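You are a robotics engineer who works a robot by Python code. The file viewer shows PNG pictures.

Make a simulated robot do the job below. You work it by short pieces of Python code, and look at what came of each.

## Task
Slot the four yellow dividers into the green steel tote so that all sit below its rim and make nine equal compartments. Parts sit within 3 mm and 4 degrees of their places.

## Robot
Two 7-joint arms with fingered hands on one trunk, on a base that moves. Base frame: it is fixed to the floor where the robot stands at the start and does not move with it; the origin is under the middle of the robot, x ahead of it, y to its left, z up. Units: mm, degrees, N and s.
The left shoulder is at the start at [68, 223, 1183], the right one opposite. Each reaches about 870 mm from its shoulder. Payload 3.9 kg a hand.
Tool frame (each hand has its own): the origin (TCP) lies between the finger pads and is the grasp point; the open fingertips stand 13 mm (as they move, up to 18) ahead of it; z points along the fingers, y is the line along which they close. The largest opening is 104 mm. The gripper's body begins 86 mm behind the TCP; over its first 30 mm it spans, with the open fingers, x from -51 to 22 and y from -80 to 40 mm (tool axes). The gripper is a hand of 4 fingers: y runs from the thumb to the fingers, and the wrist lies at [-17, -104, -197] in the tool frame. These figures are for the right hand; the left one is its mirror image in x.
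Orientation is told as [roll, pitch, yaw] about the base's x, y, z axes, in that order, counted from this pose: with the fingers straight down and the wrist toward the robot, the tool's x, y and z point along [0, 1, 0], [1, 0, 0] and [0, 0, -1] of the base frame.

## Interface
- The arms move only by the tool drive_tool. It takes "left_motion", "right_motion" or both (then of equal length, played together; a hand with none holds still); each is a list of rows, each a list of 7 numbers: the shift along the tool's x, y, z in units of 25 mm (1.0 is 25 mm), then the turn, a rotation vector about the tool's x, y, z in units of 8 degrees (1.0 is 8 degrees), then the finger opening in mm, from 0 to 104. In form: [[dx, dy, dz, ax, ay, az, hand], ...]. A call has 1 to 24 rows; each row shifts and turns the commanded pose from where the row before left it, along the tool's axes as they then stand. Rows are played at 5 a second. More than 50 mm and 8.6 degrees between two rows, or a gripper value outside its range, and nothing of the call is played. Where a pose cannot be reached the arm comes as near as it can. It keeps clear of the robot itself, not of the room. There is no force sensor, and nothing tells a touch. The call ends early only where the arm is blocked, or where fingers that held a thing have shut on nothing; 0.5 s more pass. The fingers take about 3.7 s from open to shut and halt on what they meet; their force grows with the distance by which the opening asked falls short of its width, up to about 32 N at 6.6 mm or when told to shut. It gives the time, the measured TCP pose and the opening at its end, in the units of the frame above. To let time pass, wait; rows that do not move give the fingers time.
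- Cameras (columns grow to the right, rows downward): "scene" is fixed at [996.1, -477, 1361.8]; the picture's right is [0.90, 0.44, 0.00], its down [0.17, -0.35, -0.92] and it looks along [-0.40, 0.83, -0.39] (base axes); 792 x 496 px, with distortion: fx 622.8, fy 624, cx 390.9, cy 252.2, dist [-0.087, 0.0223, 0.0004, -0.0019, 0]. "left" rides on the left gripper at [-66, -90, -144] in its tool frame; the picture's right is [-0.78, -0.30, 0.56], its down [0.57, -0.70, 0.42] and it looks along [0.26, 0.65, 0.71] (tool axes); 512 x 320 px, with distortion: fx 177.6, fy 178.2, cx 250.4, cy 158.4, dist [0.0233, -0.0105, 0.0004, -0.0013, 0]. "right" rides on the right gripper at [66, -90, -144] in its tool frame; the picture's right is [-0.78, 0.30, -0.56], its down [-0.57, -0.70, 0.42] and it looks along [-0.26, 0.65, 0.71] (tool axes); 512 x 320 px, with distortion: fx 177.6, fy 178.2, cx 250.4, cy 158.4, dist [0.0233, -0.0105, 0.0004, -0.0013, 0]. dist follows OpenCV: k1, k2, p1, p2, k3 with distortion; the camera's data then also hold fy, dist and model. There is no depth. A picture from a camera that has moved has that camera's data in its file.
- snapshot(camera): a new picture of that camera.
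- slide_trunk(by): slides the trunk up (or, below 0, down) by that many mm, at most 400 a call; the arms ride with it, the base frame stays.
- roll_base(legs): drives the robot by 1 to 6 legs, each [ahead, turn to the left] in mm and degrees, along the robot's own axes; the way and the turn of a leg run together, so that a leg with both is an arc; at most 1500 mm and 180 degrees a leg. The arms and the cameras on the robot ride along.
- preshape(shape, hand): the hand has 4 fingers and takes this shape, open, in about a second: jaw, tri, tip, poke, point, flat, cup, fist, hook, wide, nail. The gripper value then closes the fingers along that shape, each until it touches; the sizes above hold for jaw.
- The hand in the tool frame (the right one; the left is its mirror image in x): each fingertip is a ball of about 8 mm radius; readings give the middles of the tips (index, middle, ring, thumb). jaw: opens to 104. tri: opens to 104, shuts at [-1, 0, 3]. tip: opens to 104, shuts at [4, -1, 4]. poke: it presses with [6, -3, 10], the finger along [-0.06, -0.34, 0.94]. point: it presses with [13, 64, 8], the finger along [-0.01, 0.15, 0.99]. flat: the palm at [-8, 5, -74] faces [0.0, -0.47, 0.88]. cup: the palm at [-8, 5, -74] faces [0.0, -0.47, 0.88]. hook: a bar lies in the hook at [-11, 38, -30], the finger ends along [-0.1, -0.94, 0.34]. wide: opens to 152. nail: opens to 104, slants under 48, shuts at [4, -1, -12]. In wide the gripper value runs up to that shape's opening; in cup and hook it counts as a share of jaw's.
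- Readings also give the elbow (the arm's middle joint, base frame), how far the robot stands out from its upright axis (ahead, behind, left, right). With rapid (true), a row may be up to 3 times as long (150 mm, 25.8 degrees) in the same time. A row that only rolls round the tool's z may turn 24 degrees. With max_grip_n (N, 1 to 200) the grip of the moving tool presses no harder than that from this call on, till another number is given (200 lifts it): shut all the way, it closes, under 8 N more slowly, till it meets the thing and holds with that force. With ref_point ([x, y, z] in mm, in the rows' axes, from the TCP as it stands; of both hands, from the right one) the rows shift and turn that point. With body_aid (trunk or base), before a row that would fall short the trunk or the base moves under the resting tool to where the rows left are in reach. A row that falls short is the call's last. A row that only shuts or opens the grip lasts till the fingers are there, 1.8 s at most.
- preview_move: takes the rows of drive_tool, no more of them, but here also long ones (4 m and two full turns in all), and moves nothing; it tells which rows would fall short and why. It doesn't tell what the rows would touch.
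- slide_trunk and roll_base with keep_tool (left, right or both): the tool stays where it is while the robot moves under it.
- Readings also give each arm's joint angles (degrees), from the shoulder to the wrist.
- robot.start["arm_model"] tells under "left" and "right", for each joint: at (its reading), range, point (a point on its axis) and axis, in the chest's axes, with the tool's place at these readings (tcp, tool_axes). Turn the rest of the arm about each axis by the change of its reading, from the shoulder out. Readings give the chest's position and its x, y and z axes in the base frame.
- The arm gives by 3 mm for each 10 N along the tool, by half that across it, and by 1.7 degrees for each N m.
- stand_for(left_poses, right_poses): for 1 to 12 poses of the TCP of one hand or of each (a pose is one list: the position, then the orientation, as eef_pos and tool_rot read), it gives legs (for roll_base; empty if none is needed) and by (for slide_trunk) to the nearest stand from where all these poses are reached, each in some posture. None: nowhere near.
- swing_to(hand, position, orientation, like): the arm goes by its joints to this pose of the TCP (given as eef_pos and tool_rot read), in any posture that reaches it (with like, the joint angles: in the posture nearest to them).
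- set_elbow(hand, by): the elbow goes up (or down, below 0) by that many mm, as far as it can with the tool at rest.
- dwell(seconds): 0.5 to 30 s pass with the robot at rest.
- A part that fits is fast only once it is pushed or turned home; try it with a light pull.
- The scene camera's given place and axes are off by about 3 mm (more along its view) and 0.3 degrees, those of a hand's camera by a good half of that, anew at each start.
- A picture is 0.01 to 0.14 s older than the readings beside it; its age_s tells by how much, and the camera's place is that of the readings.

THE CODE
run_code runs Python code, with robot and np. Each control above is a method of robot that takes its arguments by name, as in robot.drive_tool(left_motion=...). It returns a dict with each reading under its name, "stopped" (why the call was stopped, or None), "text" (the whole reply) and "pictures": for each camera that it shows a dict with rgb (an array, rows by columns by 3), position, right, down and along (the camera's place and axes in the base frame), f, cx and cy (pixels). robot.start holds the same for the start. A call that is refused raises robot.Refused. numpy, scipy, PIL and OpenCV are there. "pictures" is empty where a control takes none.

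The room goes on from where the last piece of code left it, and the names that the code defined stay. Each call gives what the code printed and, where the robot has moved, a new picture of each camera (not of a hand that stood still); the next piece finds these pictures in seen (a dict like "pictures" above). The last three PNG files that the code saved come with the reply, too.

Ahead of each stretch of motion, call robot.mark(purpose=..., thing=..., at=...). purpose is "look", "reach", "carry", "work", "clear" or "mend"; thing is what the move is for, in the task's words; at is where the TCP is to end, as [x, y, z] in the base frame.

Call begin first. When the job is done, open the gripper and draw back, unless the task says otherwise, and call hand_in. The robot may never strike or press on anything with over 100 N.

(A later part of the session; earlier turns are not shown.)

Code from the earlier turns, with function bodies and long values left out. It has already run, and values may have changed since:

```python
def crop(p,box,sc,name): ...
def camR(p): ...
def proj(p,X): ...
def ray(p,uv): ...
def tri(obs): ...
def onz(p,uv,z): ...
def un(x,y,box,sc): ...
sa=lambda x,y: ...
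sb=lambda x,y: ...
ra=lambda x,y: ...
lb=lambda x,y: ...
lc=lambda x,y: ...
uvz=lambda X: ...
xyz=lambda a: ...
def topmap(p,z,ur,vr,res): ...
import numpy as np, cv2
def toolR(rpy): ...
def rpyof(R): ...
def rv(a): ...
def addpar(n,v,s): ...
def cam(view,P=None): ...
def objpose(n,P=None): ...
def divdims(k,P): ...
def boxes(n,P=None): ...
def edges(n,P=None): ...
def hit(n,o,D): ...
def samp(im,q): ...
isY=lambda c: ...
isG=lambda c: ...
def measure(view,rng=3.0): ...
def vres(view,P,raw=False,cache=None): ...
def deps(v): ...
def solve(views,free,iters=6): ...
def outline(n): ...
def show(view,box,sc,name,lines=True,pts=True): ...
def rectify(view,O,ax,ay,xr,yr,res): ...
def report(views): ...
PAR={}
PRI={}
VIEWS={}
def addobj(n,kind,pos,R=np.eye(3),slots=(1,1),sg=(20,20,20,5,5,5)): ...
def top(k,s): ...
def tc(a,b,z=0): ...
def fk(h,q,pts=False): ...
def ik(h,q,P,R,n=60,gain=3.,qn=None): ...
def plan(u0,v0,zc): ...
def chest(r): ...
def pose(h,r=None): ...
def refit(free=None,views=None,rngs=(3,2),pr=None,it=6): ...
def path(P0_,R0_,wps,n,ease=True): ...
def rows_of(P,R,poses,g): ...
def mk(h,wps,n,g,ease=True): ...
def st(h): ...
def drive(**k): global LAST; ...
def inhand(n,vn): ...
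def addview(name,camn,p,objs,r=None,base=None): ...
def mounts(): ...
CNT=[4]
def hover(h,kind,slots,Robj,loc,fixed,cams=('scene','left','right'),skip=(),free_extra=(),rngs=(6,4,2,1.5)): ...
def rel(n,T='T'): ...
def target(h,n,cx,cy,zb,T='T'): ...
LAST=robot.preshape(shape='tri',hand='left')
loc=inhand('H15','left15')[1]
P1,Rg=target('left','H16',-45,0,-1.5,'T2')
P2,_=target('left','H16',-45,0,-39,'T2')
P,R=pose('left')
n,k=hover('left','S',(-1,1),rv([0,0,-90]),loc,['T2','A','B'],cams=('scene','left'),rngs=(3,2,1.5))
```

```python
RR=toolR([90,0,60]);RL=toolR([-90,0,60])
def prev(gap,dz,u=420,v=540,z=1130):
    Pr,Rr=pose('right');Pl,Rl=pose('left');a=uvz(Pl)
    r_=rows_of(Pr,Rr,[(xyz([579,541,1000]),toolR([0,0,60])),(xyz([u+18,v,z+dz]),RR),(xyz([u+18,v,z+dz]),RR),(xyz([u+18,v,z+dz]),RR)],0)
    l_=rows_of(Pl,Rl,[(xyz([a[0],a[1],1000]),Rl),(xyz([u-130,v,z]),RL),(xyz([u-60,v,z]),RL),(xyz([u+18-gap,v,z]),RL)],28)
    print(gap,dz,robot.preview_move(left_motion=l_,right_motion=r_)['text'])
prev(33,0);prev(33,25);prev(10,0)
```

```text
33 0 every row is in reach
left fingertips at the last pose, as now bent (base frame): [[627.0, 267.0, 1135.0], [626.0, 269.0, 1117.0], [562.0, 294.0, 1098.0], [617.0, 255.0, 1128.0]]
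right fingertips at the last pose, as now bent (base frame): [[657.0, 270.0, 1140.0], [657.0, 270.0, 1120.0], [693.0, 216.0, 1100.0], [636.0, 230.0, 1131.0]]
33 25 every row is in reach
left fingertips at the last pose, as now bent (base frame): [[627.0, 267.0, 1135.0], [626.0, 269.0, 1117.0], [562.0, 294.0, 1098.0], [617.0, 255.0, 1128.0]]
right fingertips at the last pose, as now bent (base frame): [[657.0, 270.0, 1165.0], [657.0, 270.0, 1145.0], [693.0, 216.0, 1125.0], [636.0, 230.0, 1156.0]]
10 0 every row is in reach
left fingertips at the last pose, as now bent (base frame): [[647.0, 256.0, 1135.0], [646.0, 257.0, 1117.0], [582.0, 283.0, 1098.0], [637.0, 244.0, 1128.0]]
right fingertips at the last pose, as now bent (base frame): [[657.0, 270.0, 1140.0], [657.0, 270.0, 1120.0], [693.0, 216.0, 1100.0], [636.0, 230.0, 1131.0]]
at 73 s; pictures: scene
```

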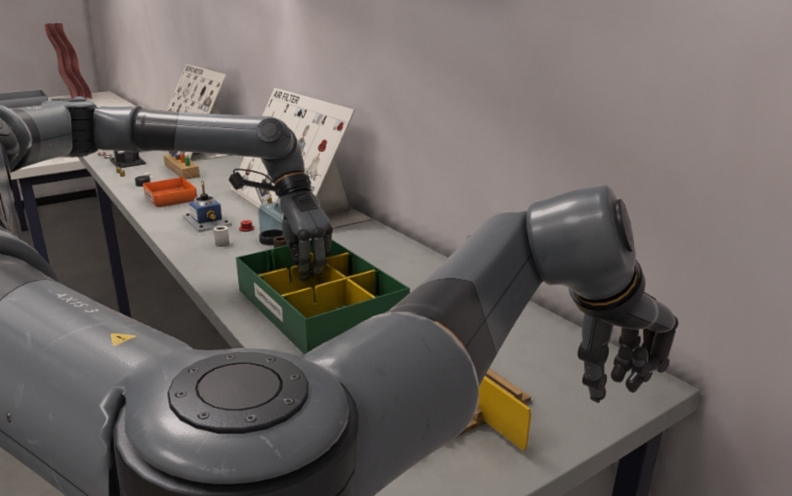

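```python
P,R=pose('left');a=uvz(P)
robot.mark(purpose='clear',thing='short yellow divider',at=xyz([a[0],a[1],1000]).tolist())
drive(left_motion=[[0,0,0,0,0,0,28]])
Pg=xyz([579,541.5,915.5]);Rg=toolR([0,0,59.85])
robot.mark(purpose='reach',thing='long yellow divider',at=Pg.tolist())
drive(left_motion=mk('left',[(xyz([a[0],a[1],1000]),R)],15,28),right_motion=mk('right',[(xyz([579,541.5,972]),Rg),(Pg,Rg)],15,28))
addobj('C','S',[193,522.2,893],R=rv([0,0,-90]),slots=(-1,1),sg=(2,.5,3,2,2,1))
for c in('left','right'): addview(c+'20',c,robot.snapshot(camera=c)['pictures'][c],['T2','A','B','C','L3b'],LAST)
CNT[0]=21
refit(free=['C','L3b','nz_left20','nz_right20'],views=['left20','right20','right19','scene19']);rel('C','T2');print(inhand('L3b','right20'))
show(VIEWS['left20'],(140,20,490,320),4,'a.png',lines=False,pts=False)
```

```text
left t 75.0 uvz [194.05 519.3  907.2 ] rot [-0.9, -1.9, -28.7] grip 26.1 tips [[-9.0, 21.4, 3.7], [10.9, 21.9, 3.3], [30.4, -6.6, -54.2], [-0.4, -22.3, 2.6]] q [47.4, 74.7, -49.6, 99.7, 117.3, -65.0, -60.7] stopped None
left t 78.5 uvz [ 198.61  516.39 1000.9 ] rot [-0.8, -1.7, -28.8] grip 26.7 tips [[-9.0, 21.4, 3.7], [10.9, 21.9, 3.3], [29.9, -6.7, -54.2], [-0.2, -23.2, 2.4]] q [54.1, 79.5, -45.4, 102.5, 122.6, -71.9, -54.6] stopped None
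right t 78.5 uvz [579.17 541.65 916.  ] rot [0.2, -0.1, 59.6] grip 29.6 tips [[8.1, 21.7, 3.7], [-10.9, 22.5, 4.8], [-30.1, -6.8, -54.0], [-0.3, -22.9, 2.0]] q [48.3, 61.4, -60.4, 118.9, 36.7, -70.1, 69.7] stopped None
C [192.86 522.2  892.83   0.04  -0.12  -0.14] [0.96 0.5  2.6  0.88 0.28 0.34]
L3b [577.78 541.02 897.86   0.28  -0.01  -0.29] [0.08 0.05 0.08 0.07 0.02 0.02]
left20 {'T2': (193, 0.13), 'A': (68, 0.08), 'B': (38, 0.06), 'C': (67, 0.06), 'L3b': (34, 0.19)}
right20 {'T2': (23, 0.22), 'A': (8, 0.14), 'L3b': (131, 0.09)}
right19 {'L3b': (90, 0.11)}
scene19 {'L3b': (37, 0.1)}
bot- [-45.09  89.28 -61.99]
bot+ [-45.36 -89.34 -62.11]
top- [-45.22  89.24  -2.19]
top+ [-45.48 -89.38  -2.31]
(array([[-1.  ,  0.01,  0.  ],
       [ 0.01,  1.  , -0.  ],
       [-0.  , -0.  , -1.  ]]), array([-1.04, -1.31, 17.73]))
at 78 s; pictures: scene, right, left, a.png
```

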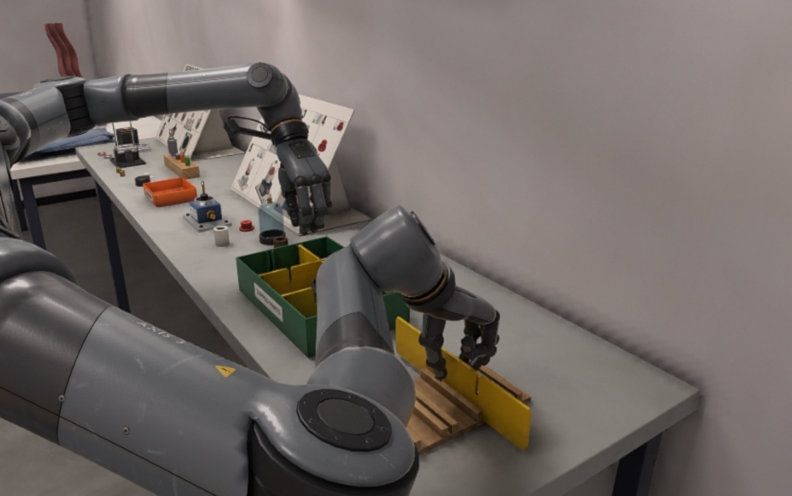

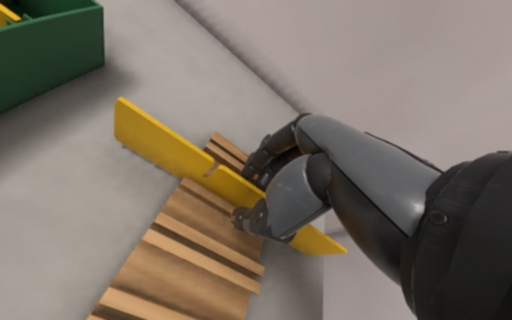

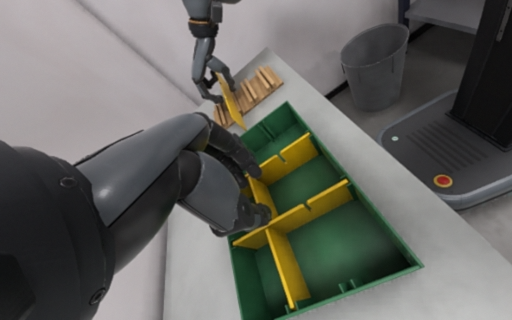

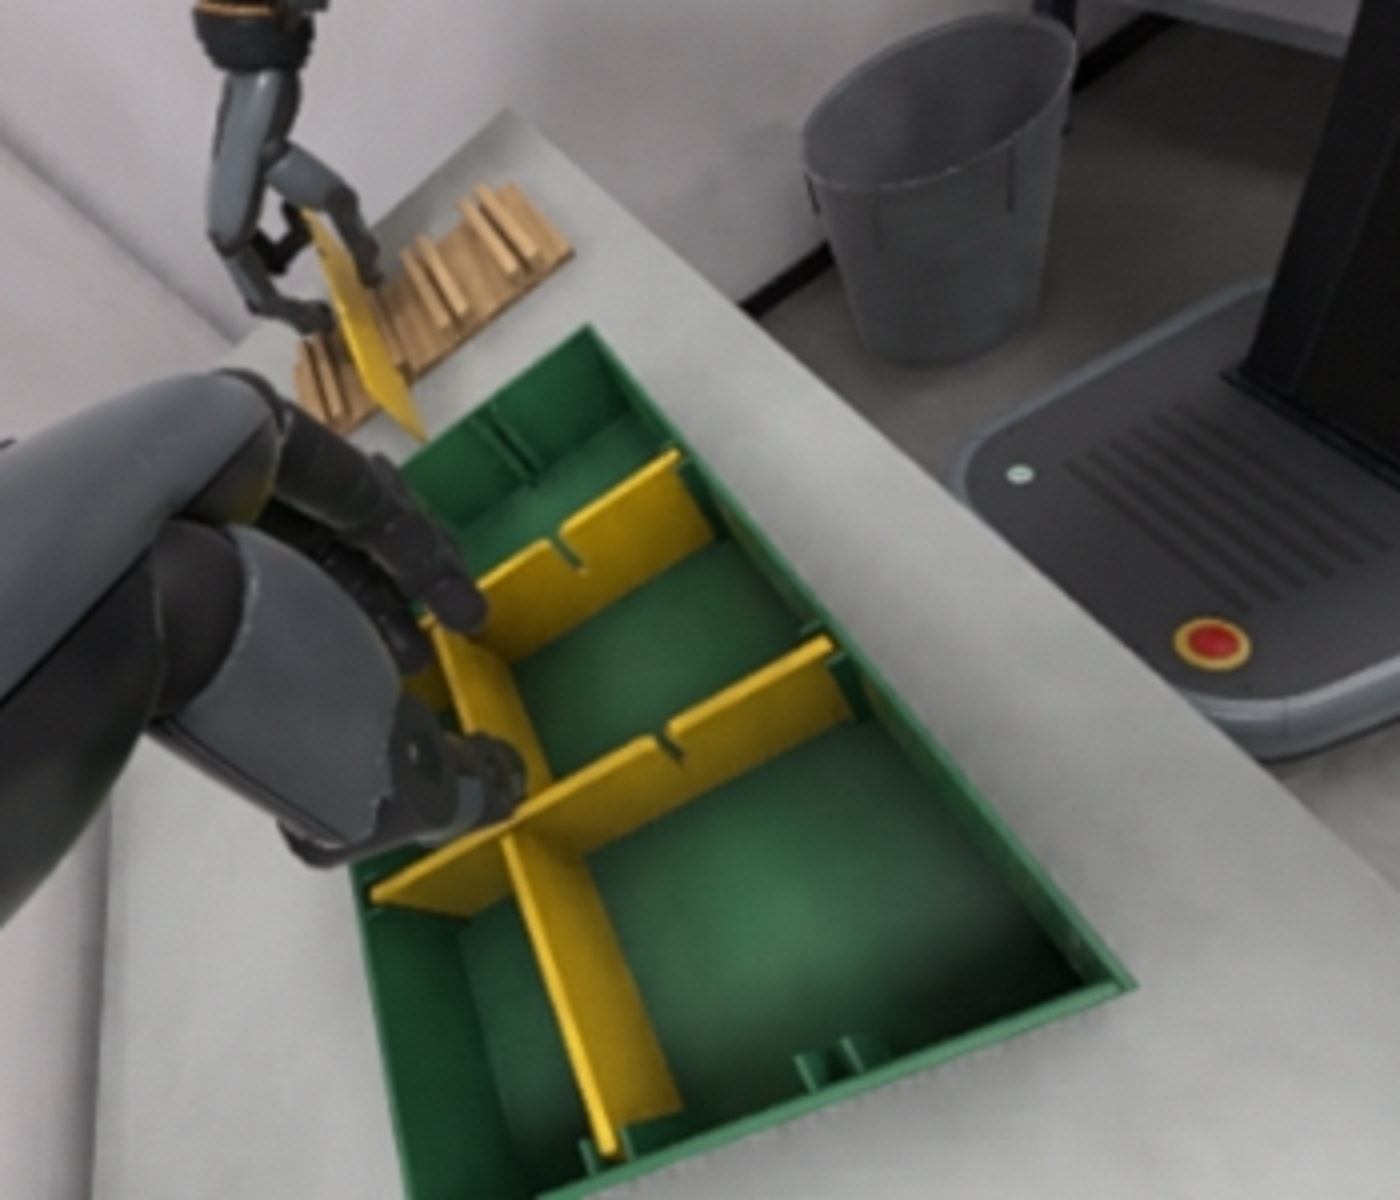

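```python
drive(right_motion=[[0,0,0,0,0,0,0],[0,0,0,0,0,0,0]],max_grip_n=20)
P,R=pose('right');a=uvz(P)
r_=mk('right',[(xyz([a[0],a[1],1000]),R),(xyz([438,540,1130]),RR)],24,0)
l_=mk('left',[(xyz([345,536,1130]),toolR([-90,0,64]))],24,34)
t_=robot.preview_move(left_motion=l_,right_motion=r_)['text'];print(t_)
if t_.startswith('every row') and LAST['right_grip_width']<5:
    robot.mark(purpose='carry',thing='long yellow divider',at=xyz([438,540,1130]).tolist())
    drive(left_motion=l_,right_motion=r_)
```

```text
right t 80.8 uvz [578.66 541.93 915.8 ] rot [0.2, -0.2, 59.6] grip 0.0 tips [[7.6, 4.0, 3.7], [-11.2, 3.9, 4.0], [-30.9, -7.1, -60.7], [0.5, -10.9, 1.5]] q [48.2, 61.4, -60.4, 118.9, 36.4, -70.0, 69.8] stopped None
every row is in reach
left fingertips at the last pose, as now bent (base frame): [[579.0, 310.0, 1138.0], [579.0, 310.0, 1118.0], [514.0, 309.0, 1099.0], [558.0, 270.0, 1129.0]]
right fingertips at the last pose, as now bent (base frame): [[648.0, 255.0, 1137.0], [648.0, 255.0, 1119.0], [699.0, 213.0, 1100.0], [642.0, 241.0, 1130.0]]
left t 86.1 uvz [ 345.9   536.88 1129.3 ] rot [-90.0, 0.3, 63.9] grip 31.9 tips [[-9.6, 24.7, 3.6], [11.3, 25.5, 4.4], [29.9, -6.7, -54.2], [0.0, -26.1, 4.1]] q [37.7, 85.7, -39.9, 127.6, 144.0, 5.4, 33.7] stopped None
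right t 86.1 uvz [ 437.85  541.82 1129.2 ] rot [89.9, 0.3, 59.7] grip 0.0 tips [[7.6, 4.0, 3.7], [-11.2, 3.9, 4.0], [-30.4, -5.7, -63.9], [0.8, -11.3, 3.7]] q [26.5, 46.7, -28.9, 121.6, 64.5, -20.9, 84.8] stopped None
at 86 s; pictures: scene, right, left
```

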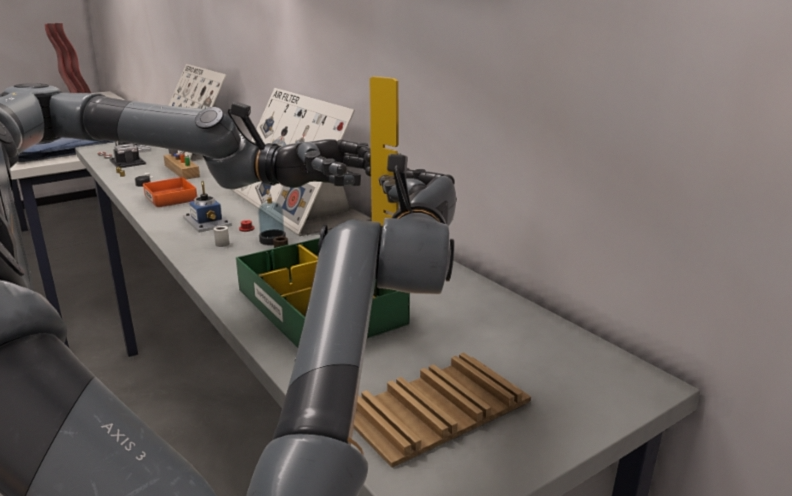

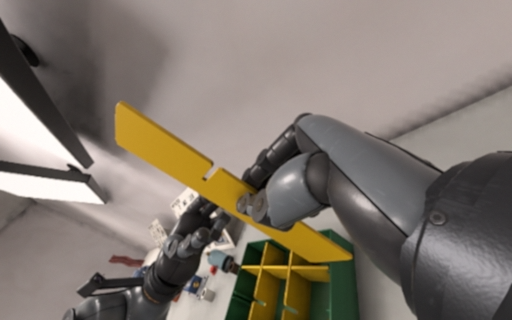

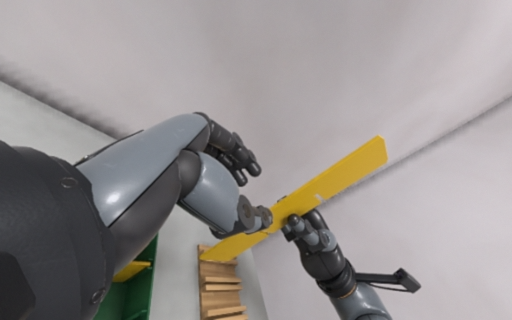

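```python
n,k=hover('right','L',(1,1),rv([0,90,0]),[-1,-3,17.7],['T2','A','B','C'],skip=['A','B','C'],rngs=(8,5,3,2,1.5))
print(inhand(n,'right%d'%k));print(inhand(n,'left%d'%k))
show(VIEWS['right%d'%k],(80,70,400,320),4,'a.png');show(VIEWS['left%d'%k],(90,90,420,320),4,'b.png');show(VIEWS['scene%d'%k],(230,60,470,360),4,'c.png')
```

```text
H21 [ 420.46  537.47 1127.92   -1.2    -2.33    1.59] [0.32 0.22 0.12 0.06 0.09 0.09]
nz_left21 [ 0.95  0.04  1.19  0.06 -0.01  0.03] [0.27 0.34 0.27 0.09 0.1  0.09]
nz_right21 [ 0.63  2.03  1.7   0.21 -0.12  0.01] [0.18 0.33 0.26 0.06 0.03 0.07]
scene21 {'H21': (62, 0.14), 'T2': (67, 0.17)}
left21 {'H21': (137, 0.09), 'T2': (31, 0.06)}
right21 {'H21': (166, 0.1), 'T2': (54, 0.13)}
bot- [146.94  17.3  335.82]
bot+ [157.94  11.83  67.65]
top- [206.66  19.04 338.24]
top+ [217.67  13.57  70.06]
(array([[-1.  , -0.02,  0.04],
       [-0.02,  1.  ,  0.03],
       [-0.04,  0.03, -1.  ]]), array([-2.96, -6.51, 16.9 ]))
(array([[ 1.  ,  0.02, -0.04],
       [-0.02,  1.  , -0.04],
       [ 0.04,  0.04,  1.  ]]), array([ 2.56, -4.96, 73.59]))
at 86 s; pictures: a.png, b.png, c.png
```

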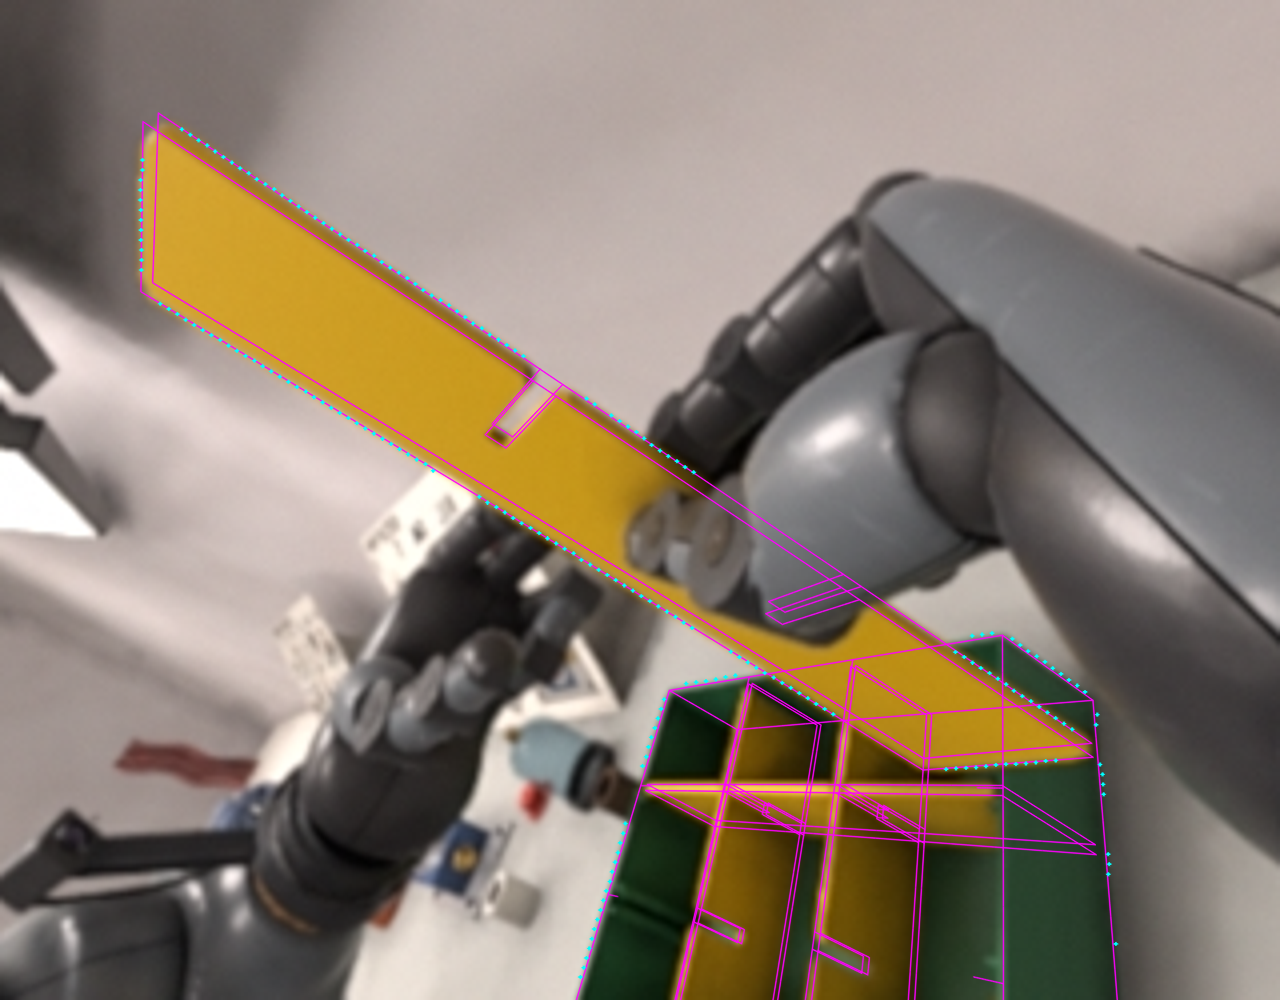

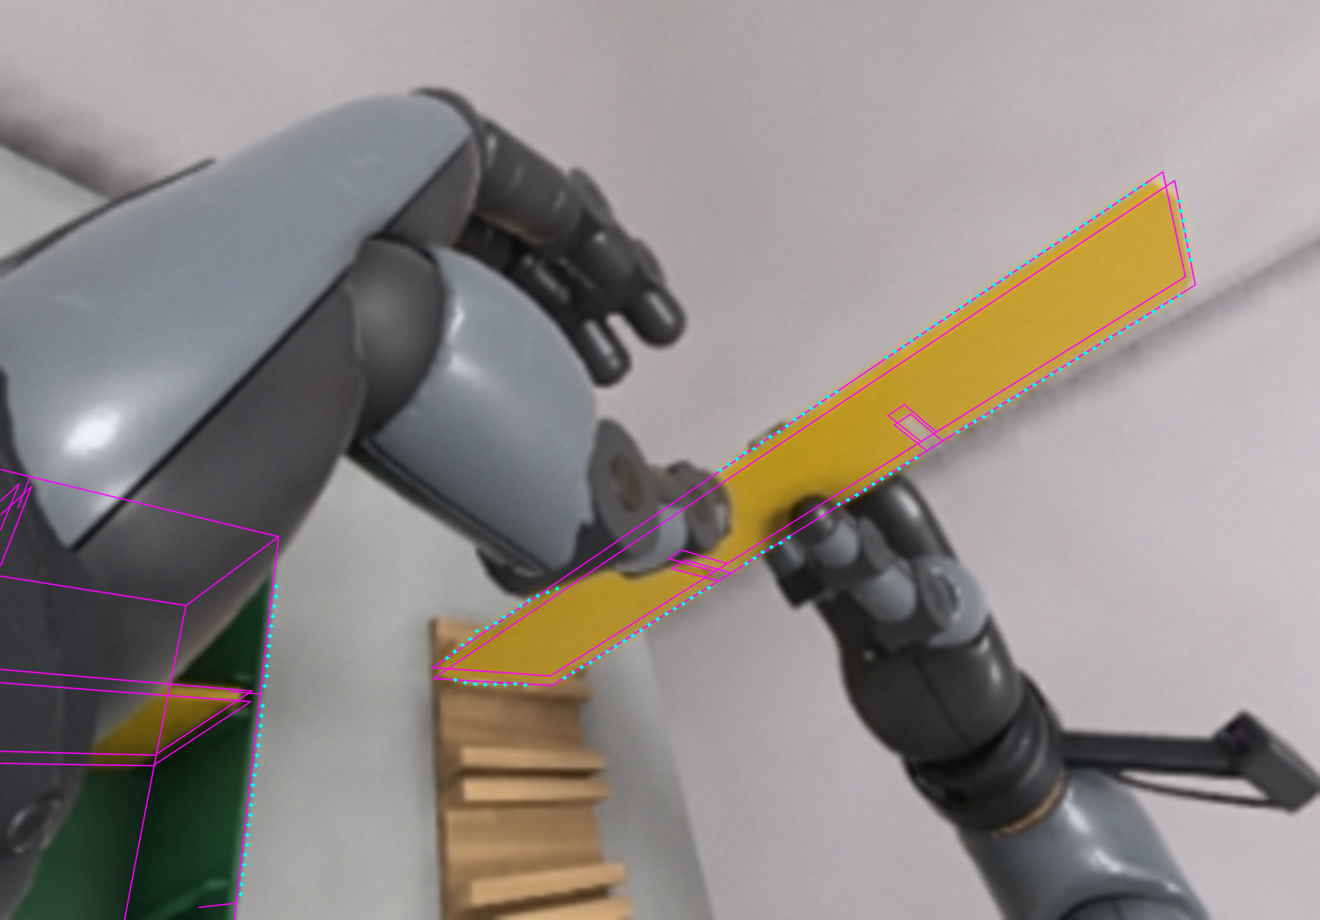

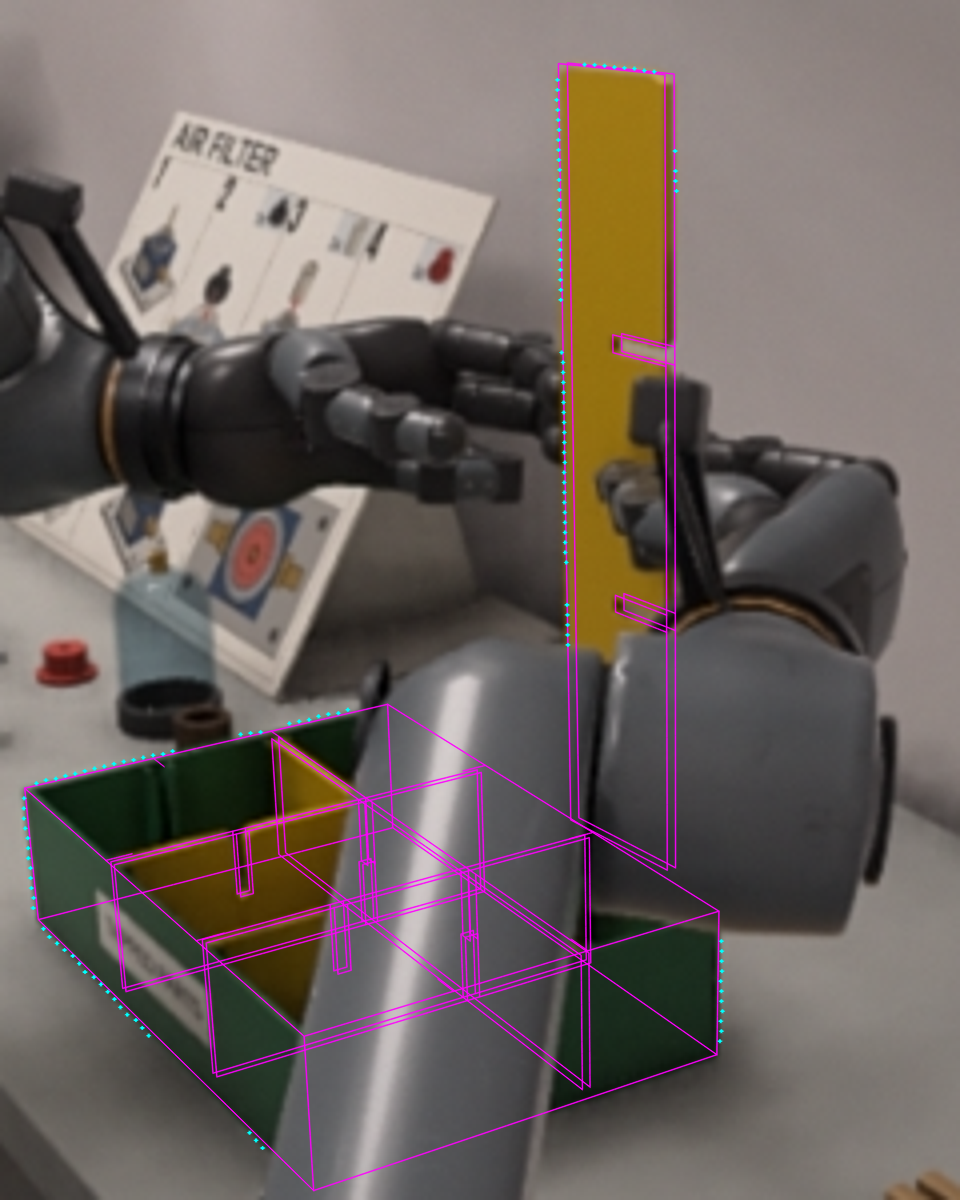

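```python
Ro,to=inhand('H21','left21');P,R=pose('left')
RGL=R@Ro;PGL=P+R@to-RGL@np.array([1,-2.5,16.])
print(uvz(PGL),rpyof(RGL))
Rg=toolR([0,-2,60])
def carry_l(P,R,n): return path(P,R,[(xyz([250,495,1015]),Rg),(xyz([239,495,986]),Rg)],n)
rows=rows_of(P,R,[(PGL,RGL)]*2+carry_l(PGL,RGL,20),0)
Pr,Rr=pose('right')
rr=rows_of(Pr,Rr,[(Pr,Rr)]+[(Pr+xyz([150,0,0]),Rr)]*21,0)
print(np.abs(np.array(rows[2:])).max(0),robot.preview_move(left_motion=rows,right_motion=rr)['text'])
for p,r_ in carry_l(PGL,RGL,20)[::2]: print(uvz(p),uvz(p+r_@[135,-2,46]))
```

```text
[ 403.57  539.   1127.06] [-92.34   1.28  61.54]
[0.5  0.11 0.46 0.01 0.76 0.03 0.  ] left hand would fall short: row 11, 12, 13, 14, 15, 16, 17, 18, 19, 20, 21, 22 (row 11: joint 3, 5 at its end (1 is at the shoulder); short by 7.0 mm and 3.0 degrees; another posture of the arm reaches the last pose; with body_aid the robot looks for a place from which the rows are in reach)
left fingertips at the last pose, as now bent (base frame): [[473.0, 327.0, 983.0], [456.0, 337.0, 983.0], [422.0, 317.0, 1040.0], [440.0, 287.0, 982.0]]
right fingertips at the last pose, as now bent (base frame): [[779.0, 181.0, 1137.0], [779.0, 181.0, 1119.0], [833.0, 139.0, 1100.0], [772.0, 167.0, 1130.0]]
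[ 398.45  537.53 1123.32] [442.81 534.02 987.8 ]
[ 385.29  533.76 1113.71] [410.56 530.48 973.37]
[ 368.98  529.09 1101.81] [369.97 526.14 959.21]
[ 350.42  523.77 1088.27] [323.78 521.23 948.17]
[ 330.52  518.07 1073.75] [275.39 515.98 942.22]
[ 310.16  512.24 1058.9 ] [228.39 510.62 942.04]
[ 290.26  506.53 1044.38] [186.02 505.37 947.02]
[ 271.7   501.22 1030.84] [150.59 500.43 955.49]
[ 255.51  496.78 1017.69] [123.8  496.28 962.94]
[243.37 495.   997.52] [108.37 494.61 951.48]
at 86 s; pictures: scene
```

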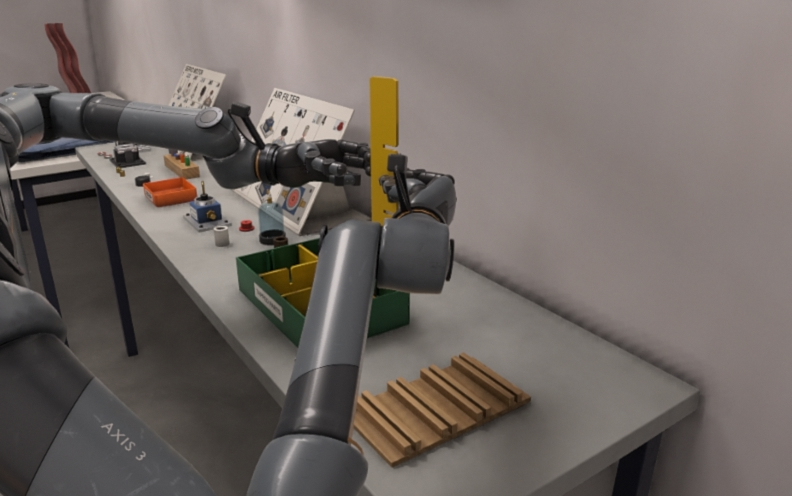

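```python
def carry_l(P,R,n,dy=0,dp=0,ro=-55): return path(P,R,[(xyz([335,525,1105]),toolR([ro,dp,60+dy])),(xyz([250,495,1025]),Rg),(xyz([239,495,986]),Rg)],n)
for dy,dp,ro in[(-10,0,-55),(-20,0,-55),(-30,0,-55),(0,-15,-55),(0,15,-55),(-15,-10,-55),(-15,15,-55)]:
    rows=rows_of(P,R,[(PGL,RGL)]*2+carry_l(PGL,RGL,22,dy,dp,ro),0)
    rr=rows_of(Pr,Rr,[(Pr,Rr)]+[(Pr+xyz([150,0,0]),Rr)]*23,0)
    print(dy,dp,ro,robot.preview_move(left_motion=rows,right_motion=rr)['text'].split('\n')[0][:220])
```

```text
-10 0 -55 every row is in reach
-20 0 -55 every row is in reach
-30 0 -55 every row is in reach
0 -15 -55 left hand would fall short: row 13, 14, 15, 16, 17, 18, 19, 20, 21, 22, 23, 24 (row 13: joint 3, 5 at its end (1 is at the shoulder); short by 15.0 mm and 7.0 degrees; another posture of the arm reaches the last pose; wi
0 15 -55 every row is in reach
-15 -10 -55 every row is in reach
-15 15 -55 every row is in reach
at 86 s; pictures: scene
```

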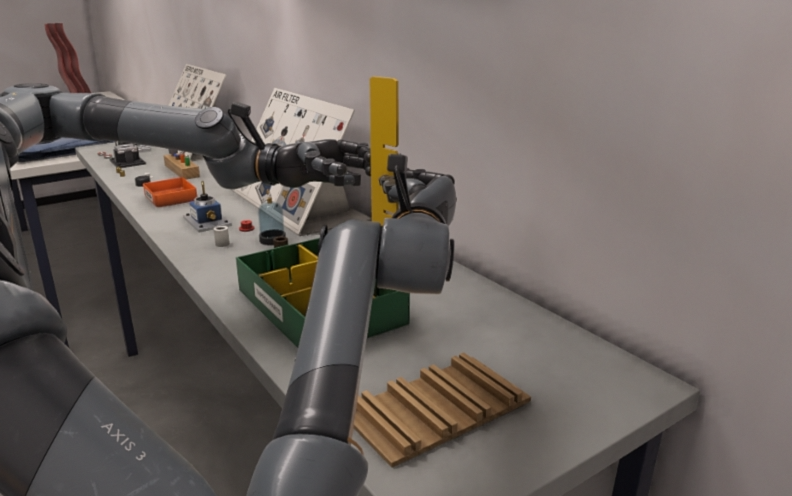

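```python
robot.mark(purpose='reach',thing='long yellow divider',at=PGL.tolist())
drive(left_motion=mk('left',[(PGL,RGL)],7,26))
n,k=hover('right','L',(1,1),rv([0,90,0]),[-2,-5,17.2],['T2','A','B','C'],skip=['A','B','C'],rngs=(8,5,3,2,1.5))
print(inhand(n,'left%d'%k))
show(VIEWS['right%d'%k],(130,120,330,280),6,'a.png',False,False);show(VIEWS['left%d'%k],(170,120,370,280),6,'b.png',False,False)
```

```text
left t 88.1 uvz [ 402.6   537.28 1126.1 ] rot [-91.9, 1.3, 61.3] grip 25.4 tips [[-8.1, 21.0, 4.1], [10.5, 21.5, 3.7], [29.9, -6.7, -54.2], [0.2, -20.7, 2.8]] q [55.5, 79.8, -58.2, 126.2, 144.5, 11.7, 35.0] stopped None
H22 [ 421.27  536.79 1128.14   -0.95   -2.15    1.55] [0.41 0.27 0.13 0.06 0.09 0.1 ]
nz_left22 [ 0.65 -0.31  0.46  0.04 -0.02  0.06] [0.3  0.44 0.23 0.09 0.1  0.09]
nz_right22 [ 1.02  1.06  1.93  0.27 -0.13 -0.08] [0.24 0.43 0.26 0.06 0.04 0.07]
scene22 {'H22': (59, 0.1), 'T2': (68, 0.16)}
left22 {'H22': (156, 0.08)}
right22 {'H22': (168, 0.1), 'T2': (44, 0.13)}
bot- [148.17  16.08 336.16]
bot+ [158.32  11.75  67.93]
top- [207.91  17.76 338.39]
top+ [218.05  13.43  70.16]
(array([[ 1., -0., -0.],
       [ 0.,  1.,  0.],
       [ 0., -0.,  1.]]), array([-0.96, -1.  , 17.97]))
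at 88 s; pictures: scene, left, a.png, b.png
```

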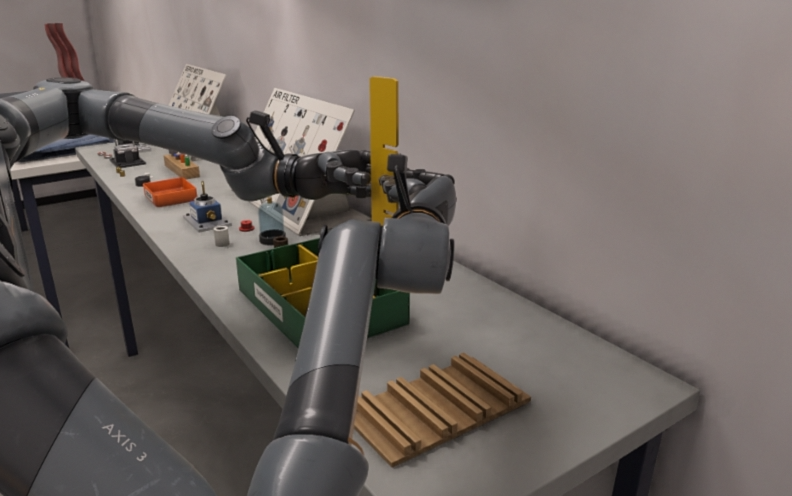

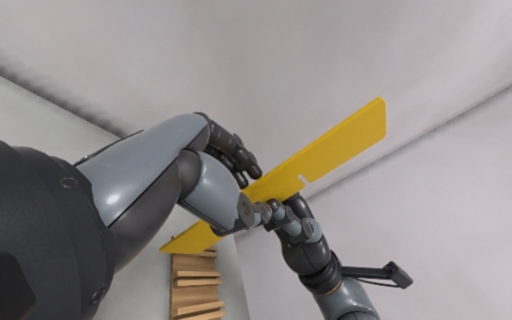

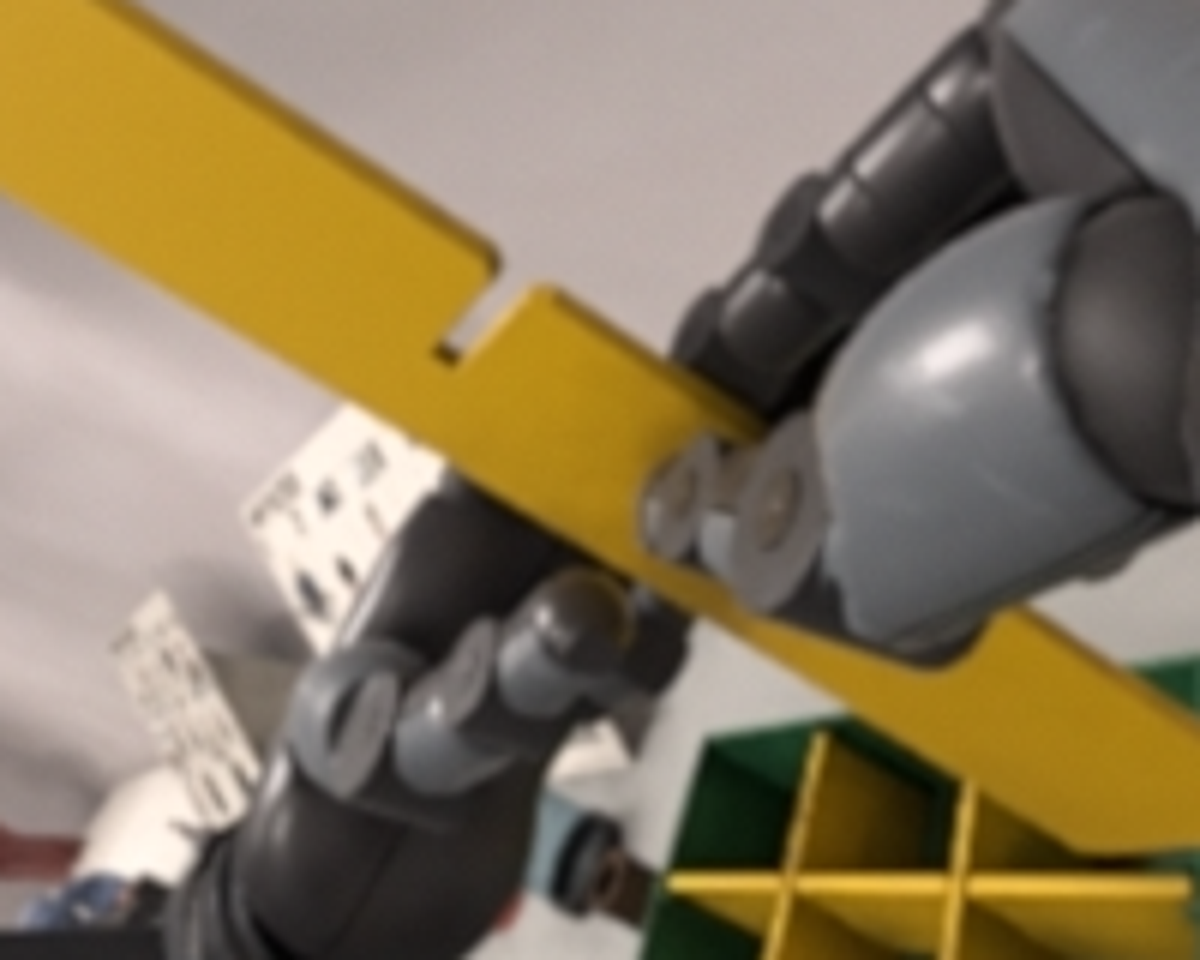

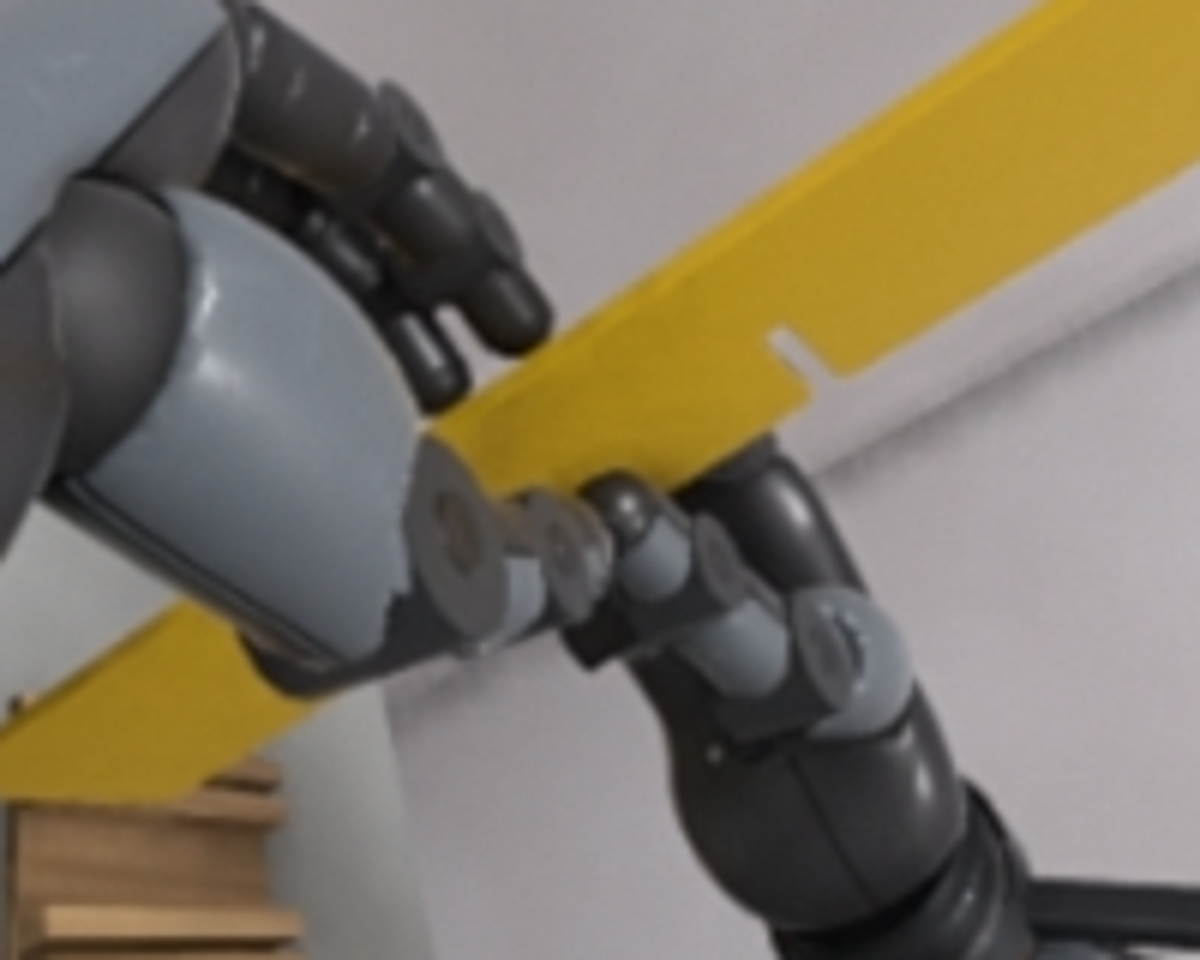

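```python
drive(left_motion=[[-.04,.03,.09,0,0,0,26],[0,0,0,0,0,0,0],[0,0,0,0,0,0,0]],max_grip_n=20)
st('right')
n,k=hover('right','L',(1,1),rv([0,90,0]),[-2,-5,17.2],['T2','A','B','C'],skip=['A','B','C'],rngs=(8,5,3,2,1.5))
print(inhand(n,'left%d'%k))
show(VIEWS['right%d'%k],(130,120,330,280),5,'a.png',False,False);show(VIEWS['left%d'%k],(170,120,370,280),5,'b.png',False,False)
P,R=pose('left');Pr,Rr=pose('right')
for dy,dp,ro in[(-10,0,-55),(-20,0,-55),(-30,0,-55),(-15,15,-55),(-20,8,-65)]:
    rows=rows_of(P,R,[(P,R)]*2+carry_l(P,R,22,dy,dp,ro),0)
    rr=mk('right',[(Pr-60*Rr[:,2],Rr),(xyz([760,590,1000]),toolR([0,0,60]))],24,28)
    print(dy,dp,ro,robot.preview_move(left_motion=rows,right_motion=rr)['text'].split('\n')[0][:220])
```

```text
left t 90.3 uvz [ 403.56  539.22 1127.7 ] rot [-91.9, 1.1, 61.2] grip 0.0 tips [[-6.0, 7.3, 3.9], [11.2, 6.2, 3.5], [29.7, -7.3, -60.3], [0.5, -8.5, 2.5]] q [56.4, 79.5, -58.9, 125.9, 145.2, 12.0, 34.4] stopped None
right t 90.3 uvz [ 437.7   542.08 1129.3 ] rot [89.9, 0.3, 59.7] grip 0.0 tips [[7.6, 4.0, 3.7], [-11.2, 3.9, 4.0], [-30.6, -3.4, -64.3], [0.8, -11.3, 3.7]] q [26.6, 46.7, -28.8, 121.6, 64.3, -21.1, 85.0] stopped None
H23 [ 421.19  537.4  1127.93   -3.36   -3.28    0.68] [0.4  0.27 0.13 0.06 0.09 0.1 ]
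nz_left23 [ 0.73  0.41  0.56  0.02 -0.02 -0.  ] [0.3  0.43 0.22 0.09 0.1  0.09]
nz_right23 [ 1.06  1.18  1.54  0.3  -0.13 -0.01] [0.23 0.42 0.26 0.06 0.04 0.07]
scene23 {'H23': (53, 0.09), 'T2': (68, 0.15)}
left23 {'H23': (174, 0.08)}
right23 {'H23': (151, 0.09), 'T2': (47, 0.11)}
bot- [145.46  22.75 335.03]
bot+ [160.92   7.11  67.48]
top- [205.15  23.61 338.43]
top+ [220.61   7.97  70.88]
(array([[ 1.  ,  0.04, -0.02],
       [-0.04,  1.  , -0.01],
       [ 0.02,  0.01,  1.  ]]), array([ 0.95, -2.9 , 17.13]))
-10 0 -55 every row is in reach
-20 0 -55 every row is in reach
-30 0 -55 every row is in reach
-15 15 -55 every row is in reach
-20 8 -65 every row is in reach
at 90 s; pictures: scene, left, a.png, b.png
```

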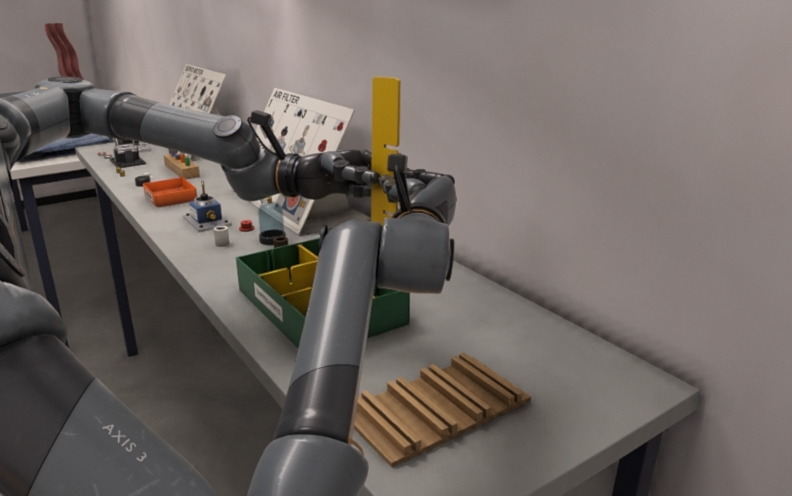

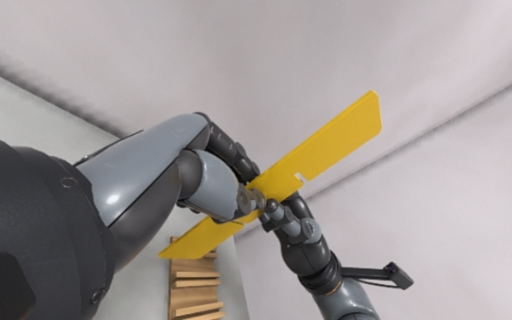

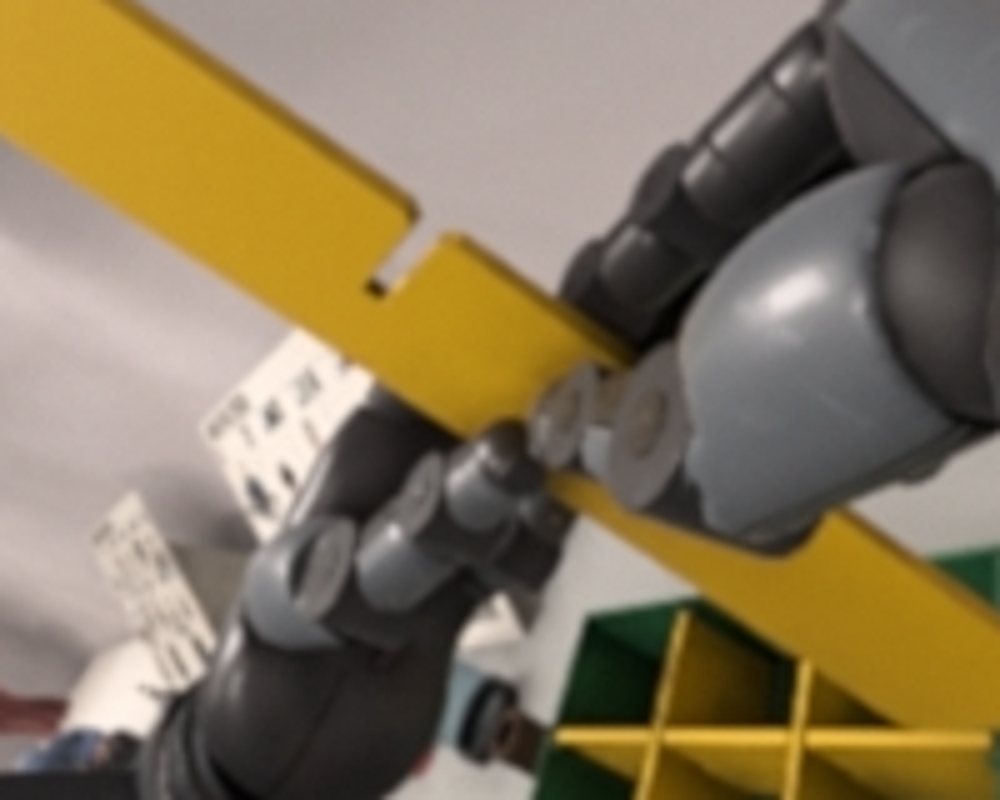

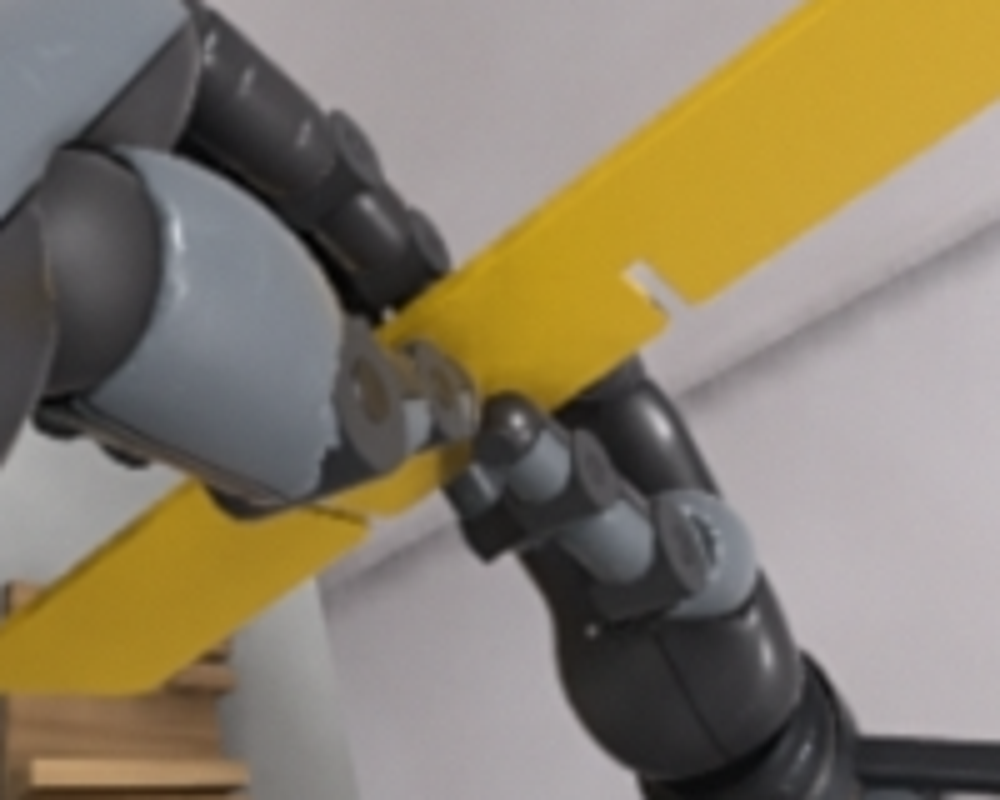

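```python
robot.mark(purpose='clear',thing='long yellow divider',at=xyz([630,545,1130]).tolist())
drive(right_motion=[[0,0,0,0,0,0,28]])
P,R=pose('left');Pr,Rr=pose('right')
Rg=toolR([-1,0,58])
rows=rows_of(P,R,[(P,R)]*3+carry_l(P,R,21,-20,5,-58),0)
rr=mk('right',[(xyz([630,545,1130]),Rr)],12,28)+[[0,0,0,0,0,0,28]]*12
t_=robot.preview_move(left_motion=rows,right_motion=rr)['text'];print(t_,np.linalg.norm(np.array(rows)[:,3:6],axis=1).max())
if t_.startswith('every row'):
    robot.mark(purpose='carry',thing='long yellow divider',at=xyz([239,495,910]).tolist())
    drive(left_motion=rows,right_motion=rr)
```

```text
right t 91.8 uvz [ 437.72  541.85 1129.5 ] rot [89.9, 0.2, 59.8] grip 29.6 tips [[8.8, 21.4, 4.0], [-10.9, 22.0, 3.4], [-29.9, -7.1, -55.4], [0.4, -22.4, 3.1]] q [26.6, 46.7, -28.8, 121.6, 64.4, -21.0, 84.9] stopped None
every row is in reach
left fingertips at the last pose, as now bent (base frame): [[465.0, 309.0, 982.0], [449.0, 318.0, 981.0], [426.0, 319.0, 1049.0], [451.0, 300.0, 982.0]]
right fingertips at the last pose, as now bent (base frame): [[826.0, 178.0, 1139.0], [826.0, 178.0, 1119.0], [862.0, 124.0, 1100.0], [804.0, 139.0, 1130.0]] 0.8026751364574441
left t 97.5 uvz [242.56 494.07 985.3 ] rot [-1.4, -0.2, 58.4] grip 0.0 tips [[-7.4, 6.8, 4.1], [11.3, 5.0, 3.4], [30.2, -4.5, -64.0], [0.5, -8.5, 2.5]] q [67.3, 89.7, -76.1, 138.8, 48.8, -61.8, 81.2] stopped None
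right t 97.5 uvz [ 627.98  542.7  1132.  ] rot [90.0, 0.2, 60.1] grip 29.6 tips [[8.8, 21.4, 4.0], [-10.9, 22.0, 3.4], [-30.1, -7.4, -54.2], [0.4, -22.4, 3.1]] q [14.0, 54.3, 2.1, 109.2, 119.7, -43.1, 39.4] stopped None
at 98 s; pictures: scene, right, left
```

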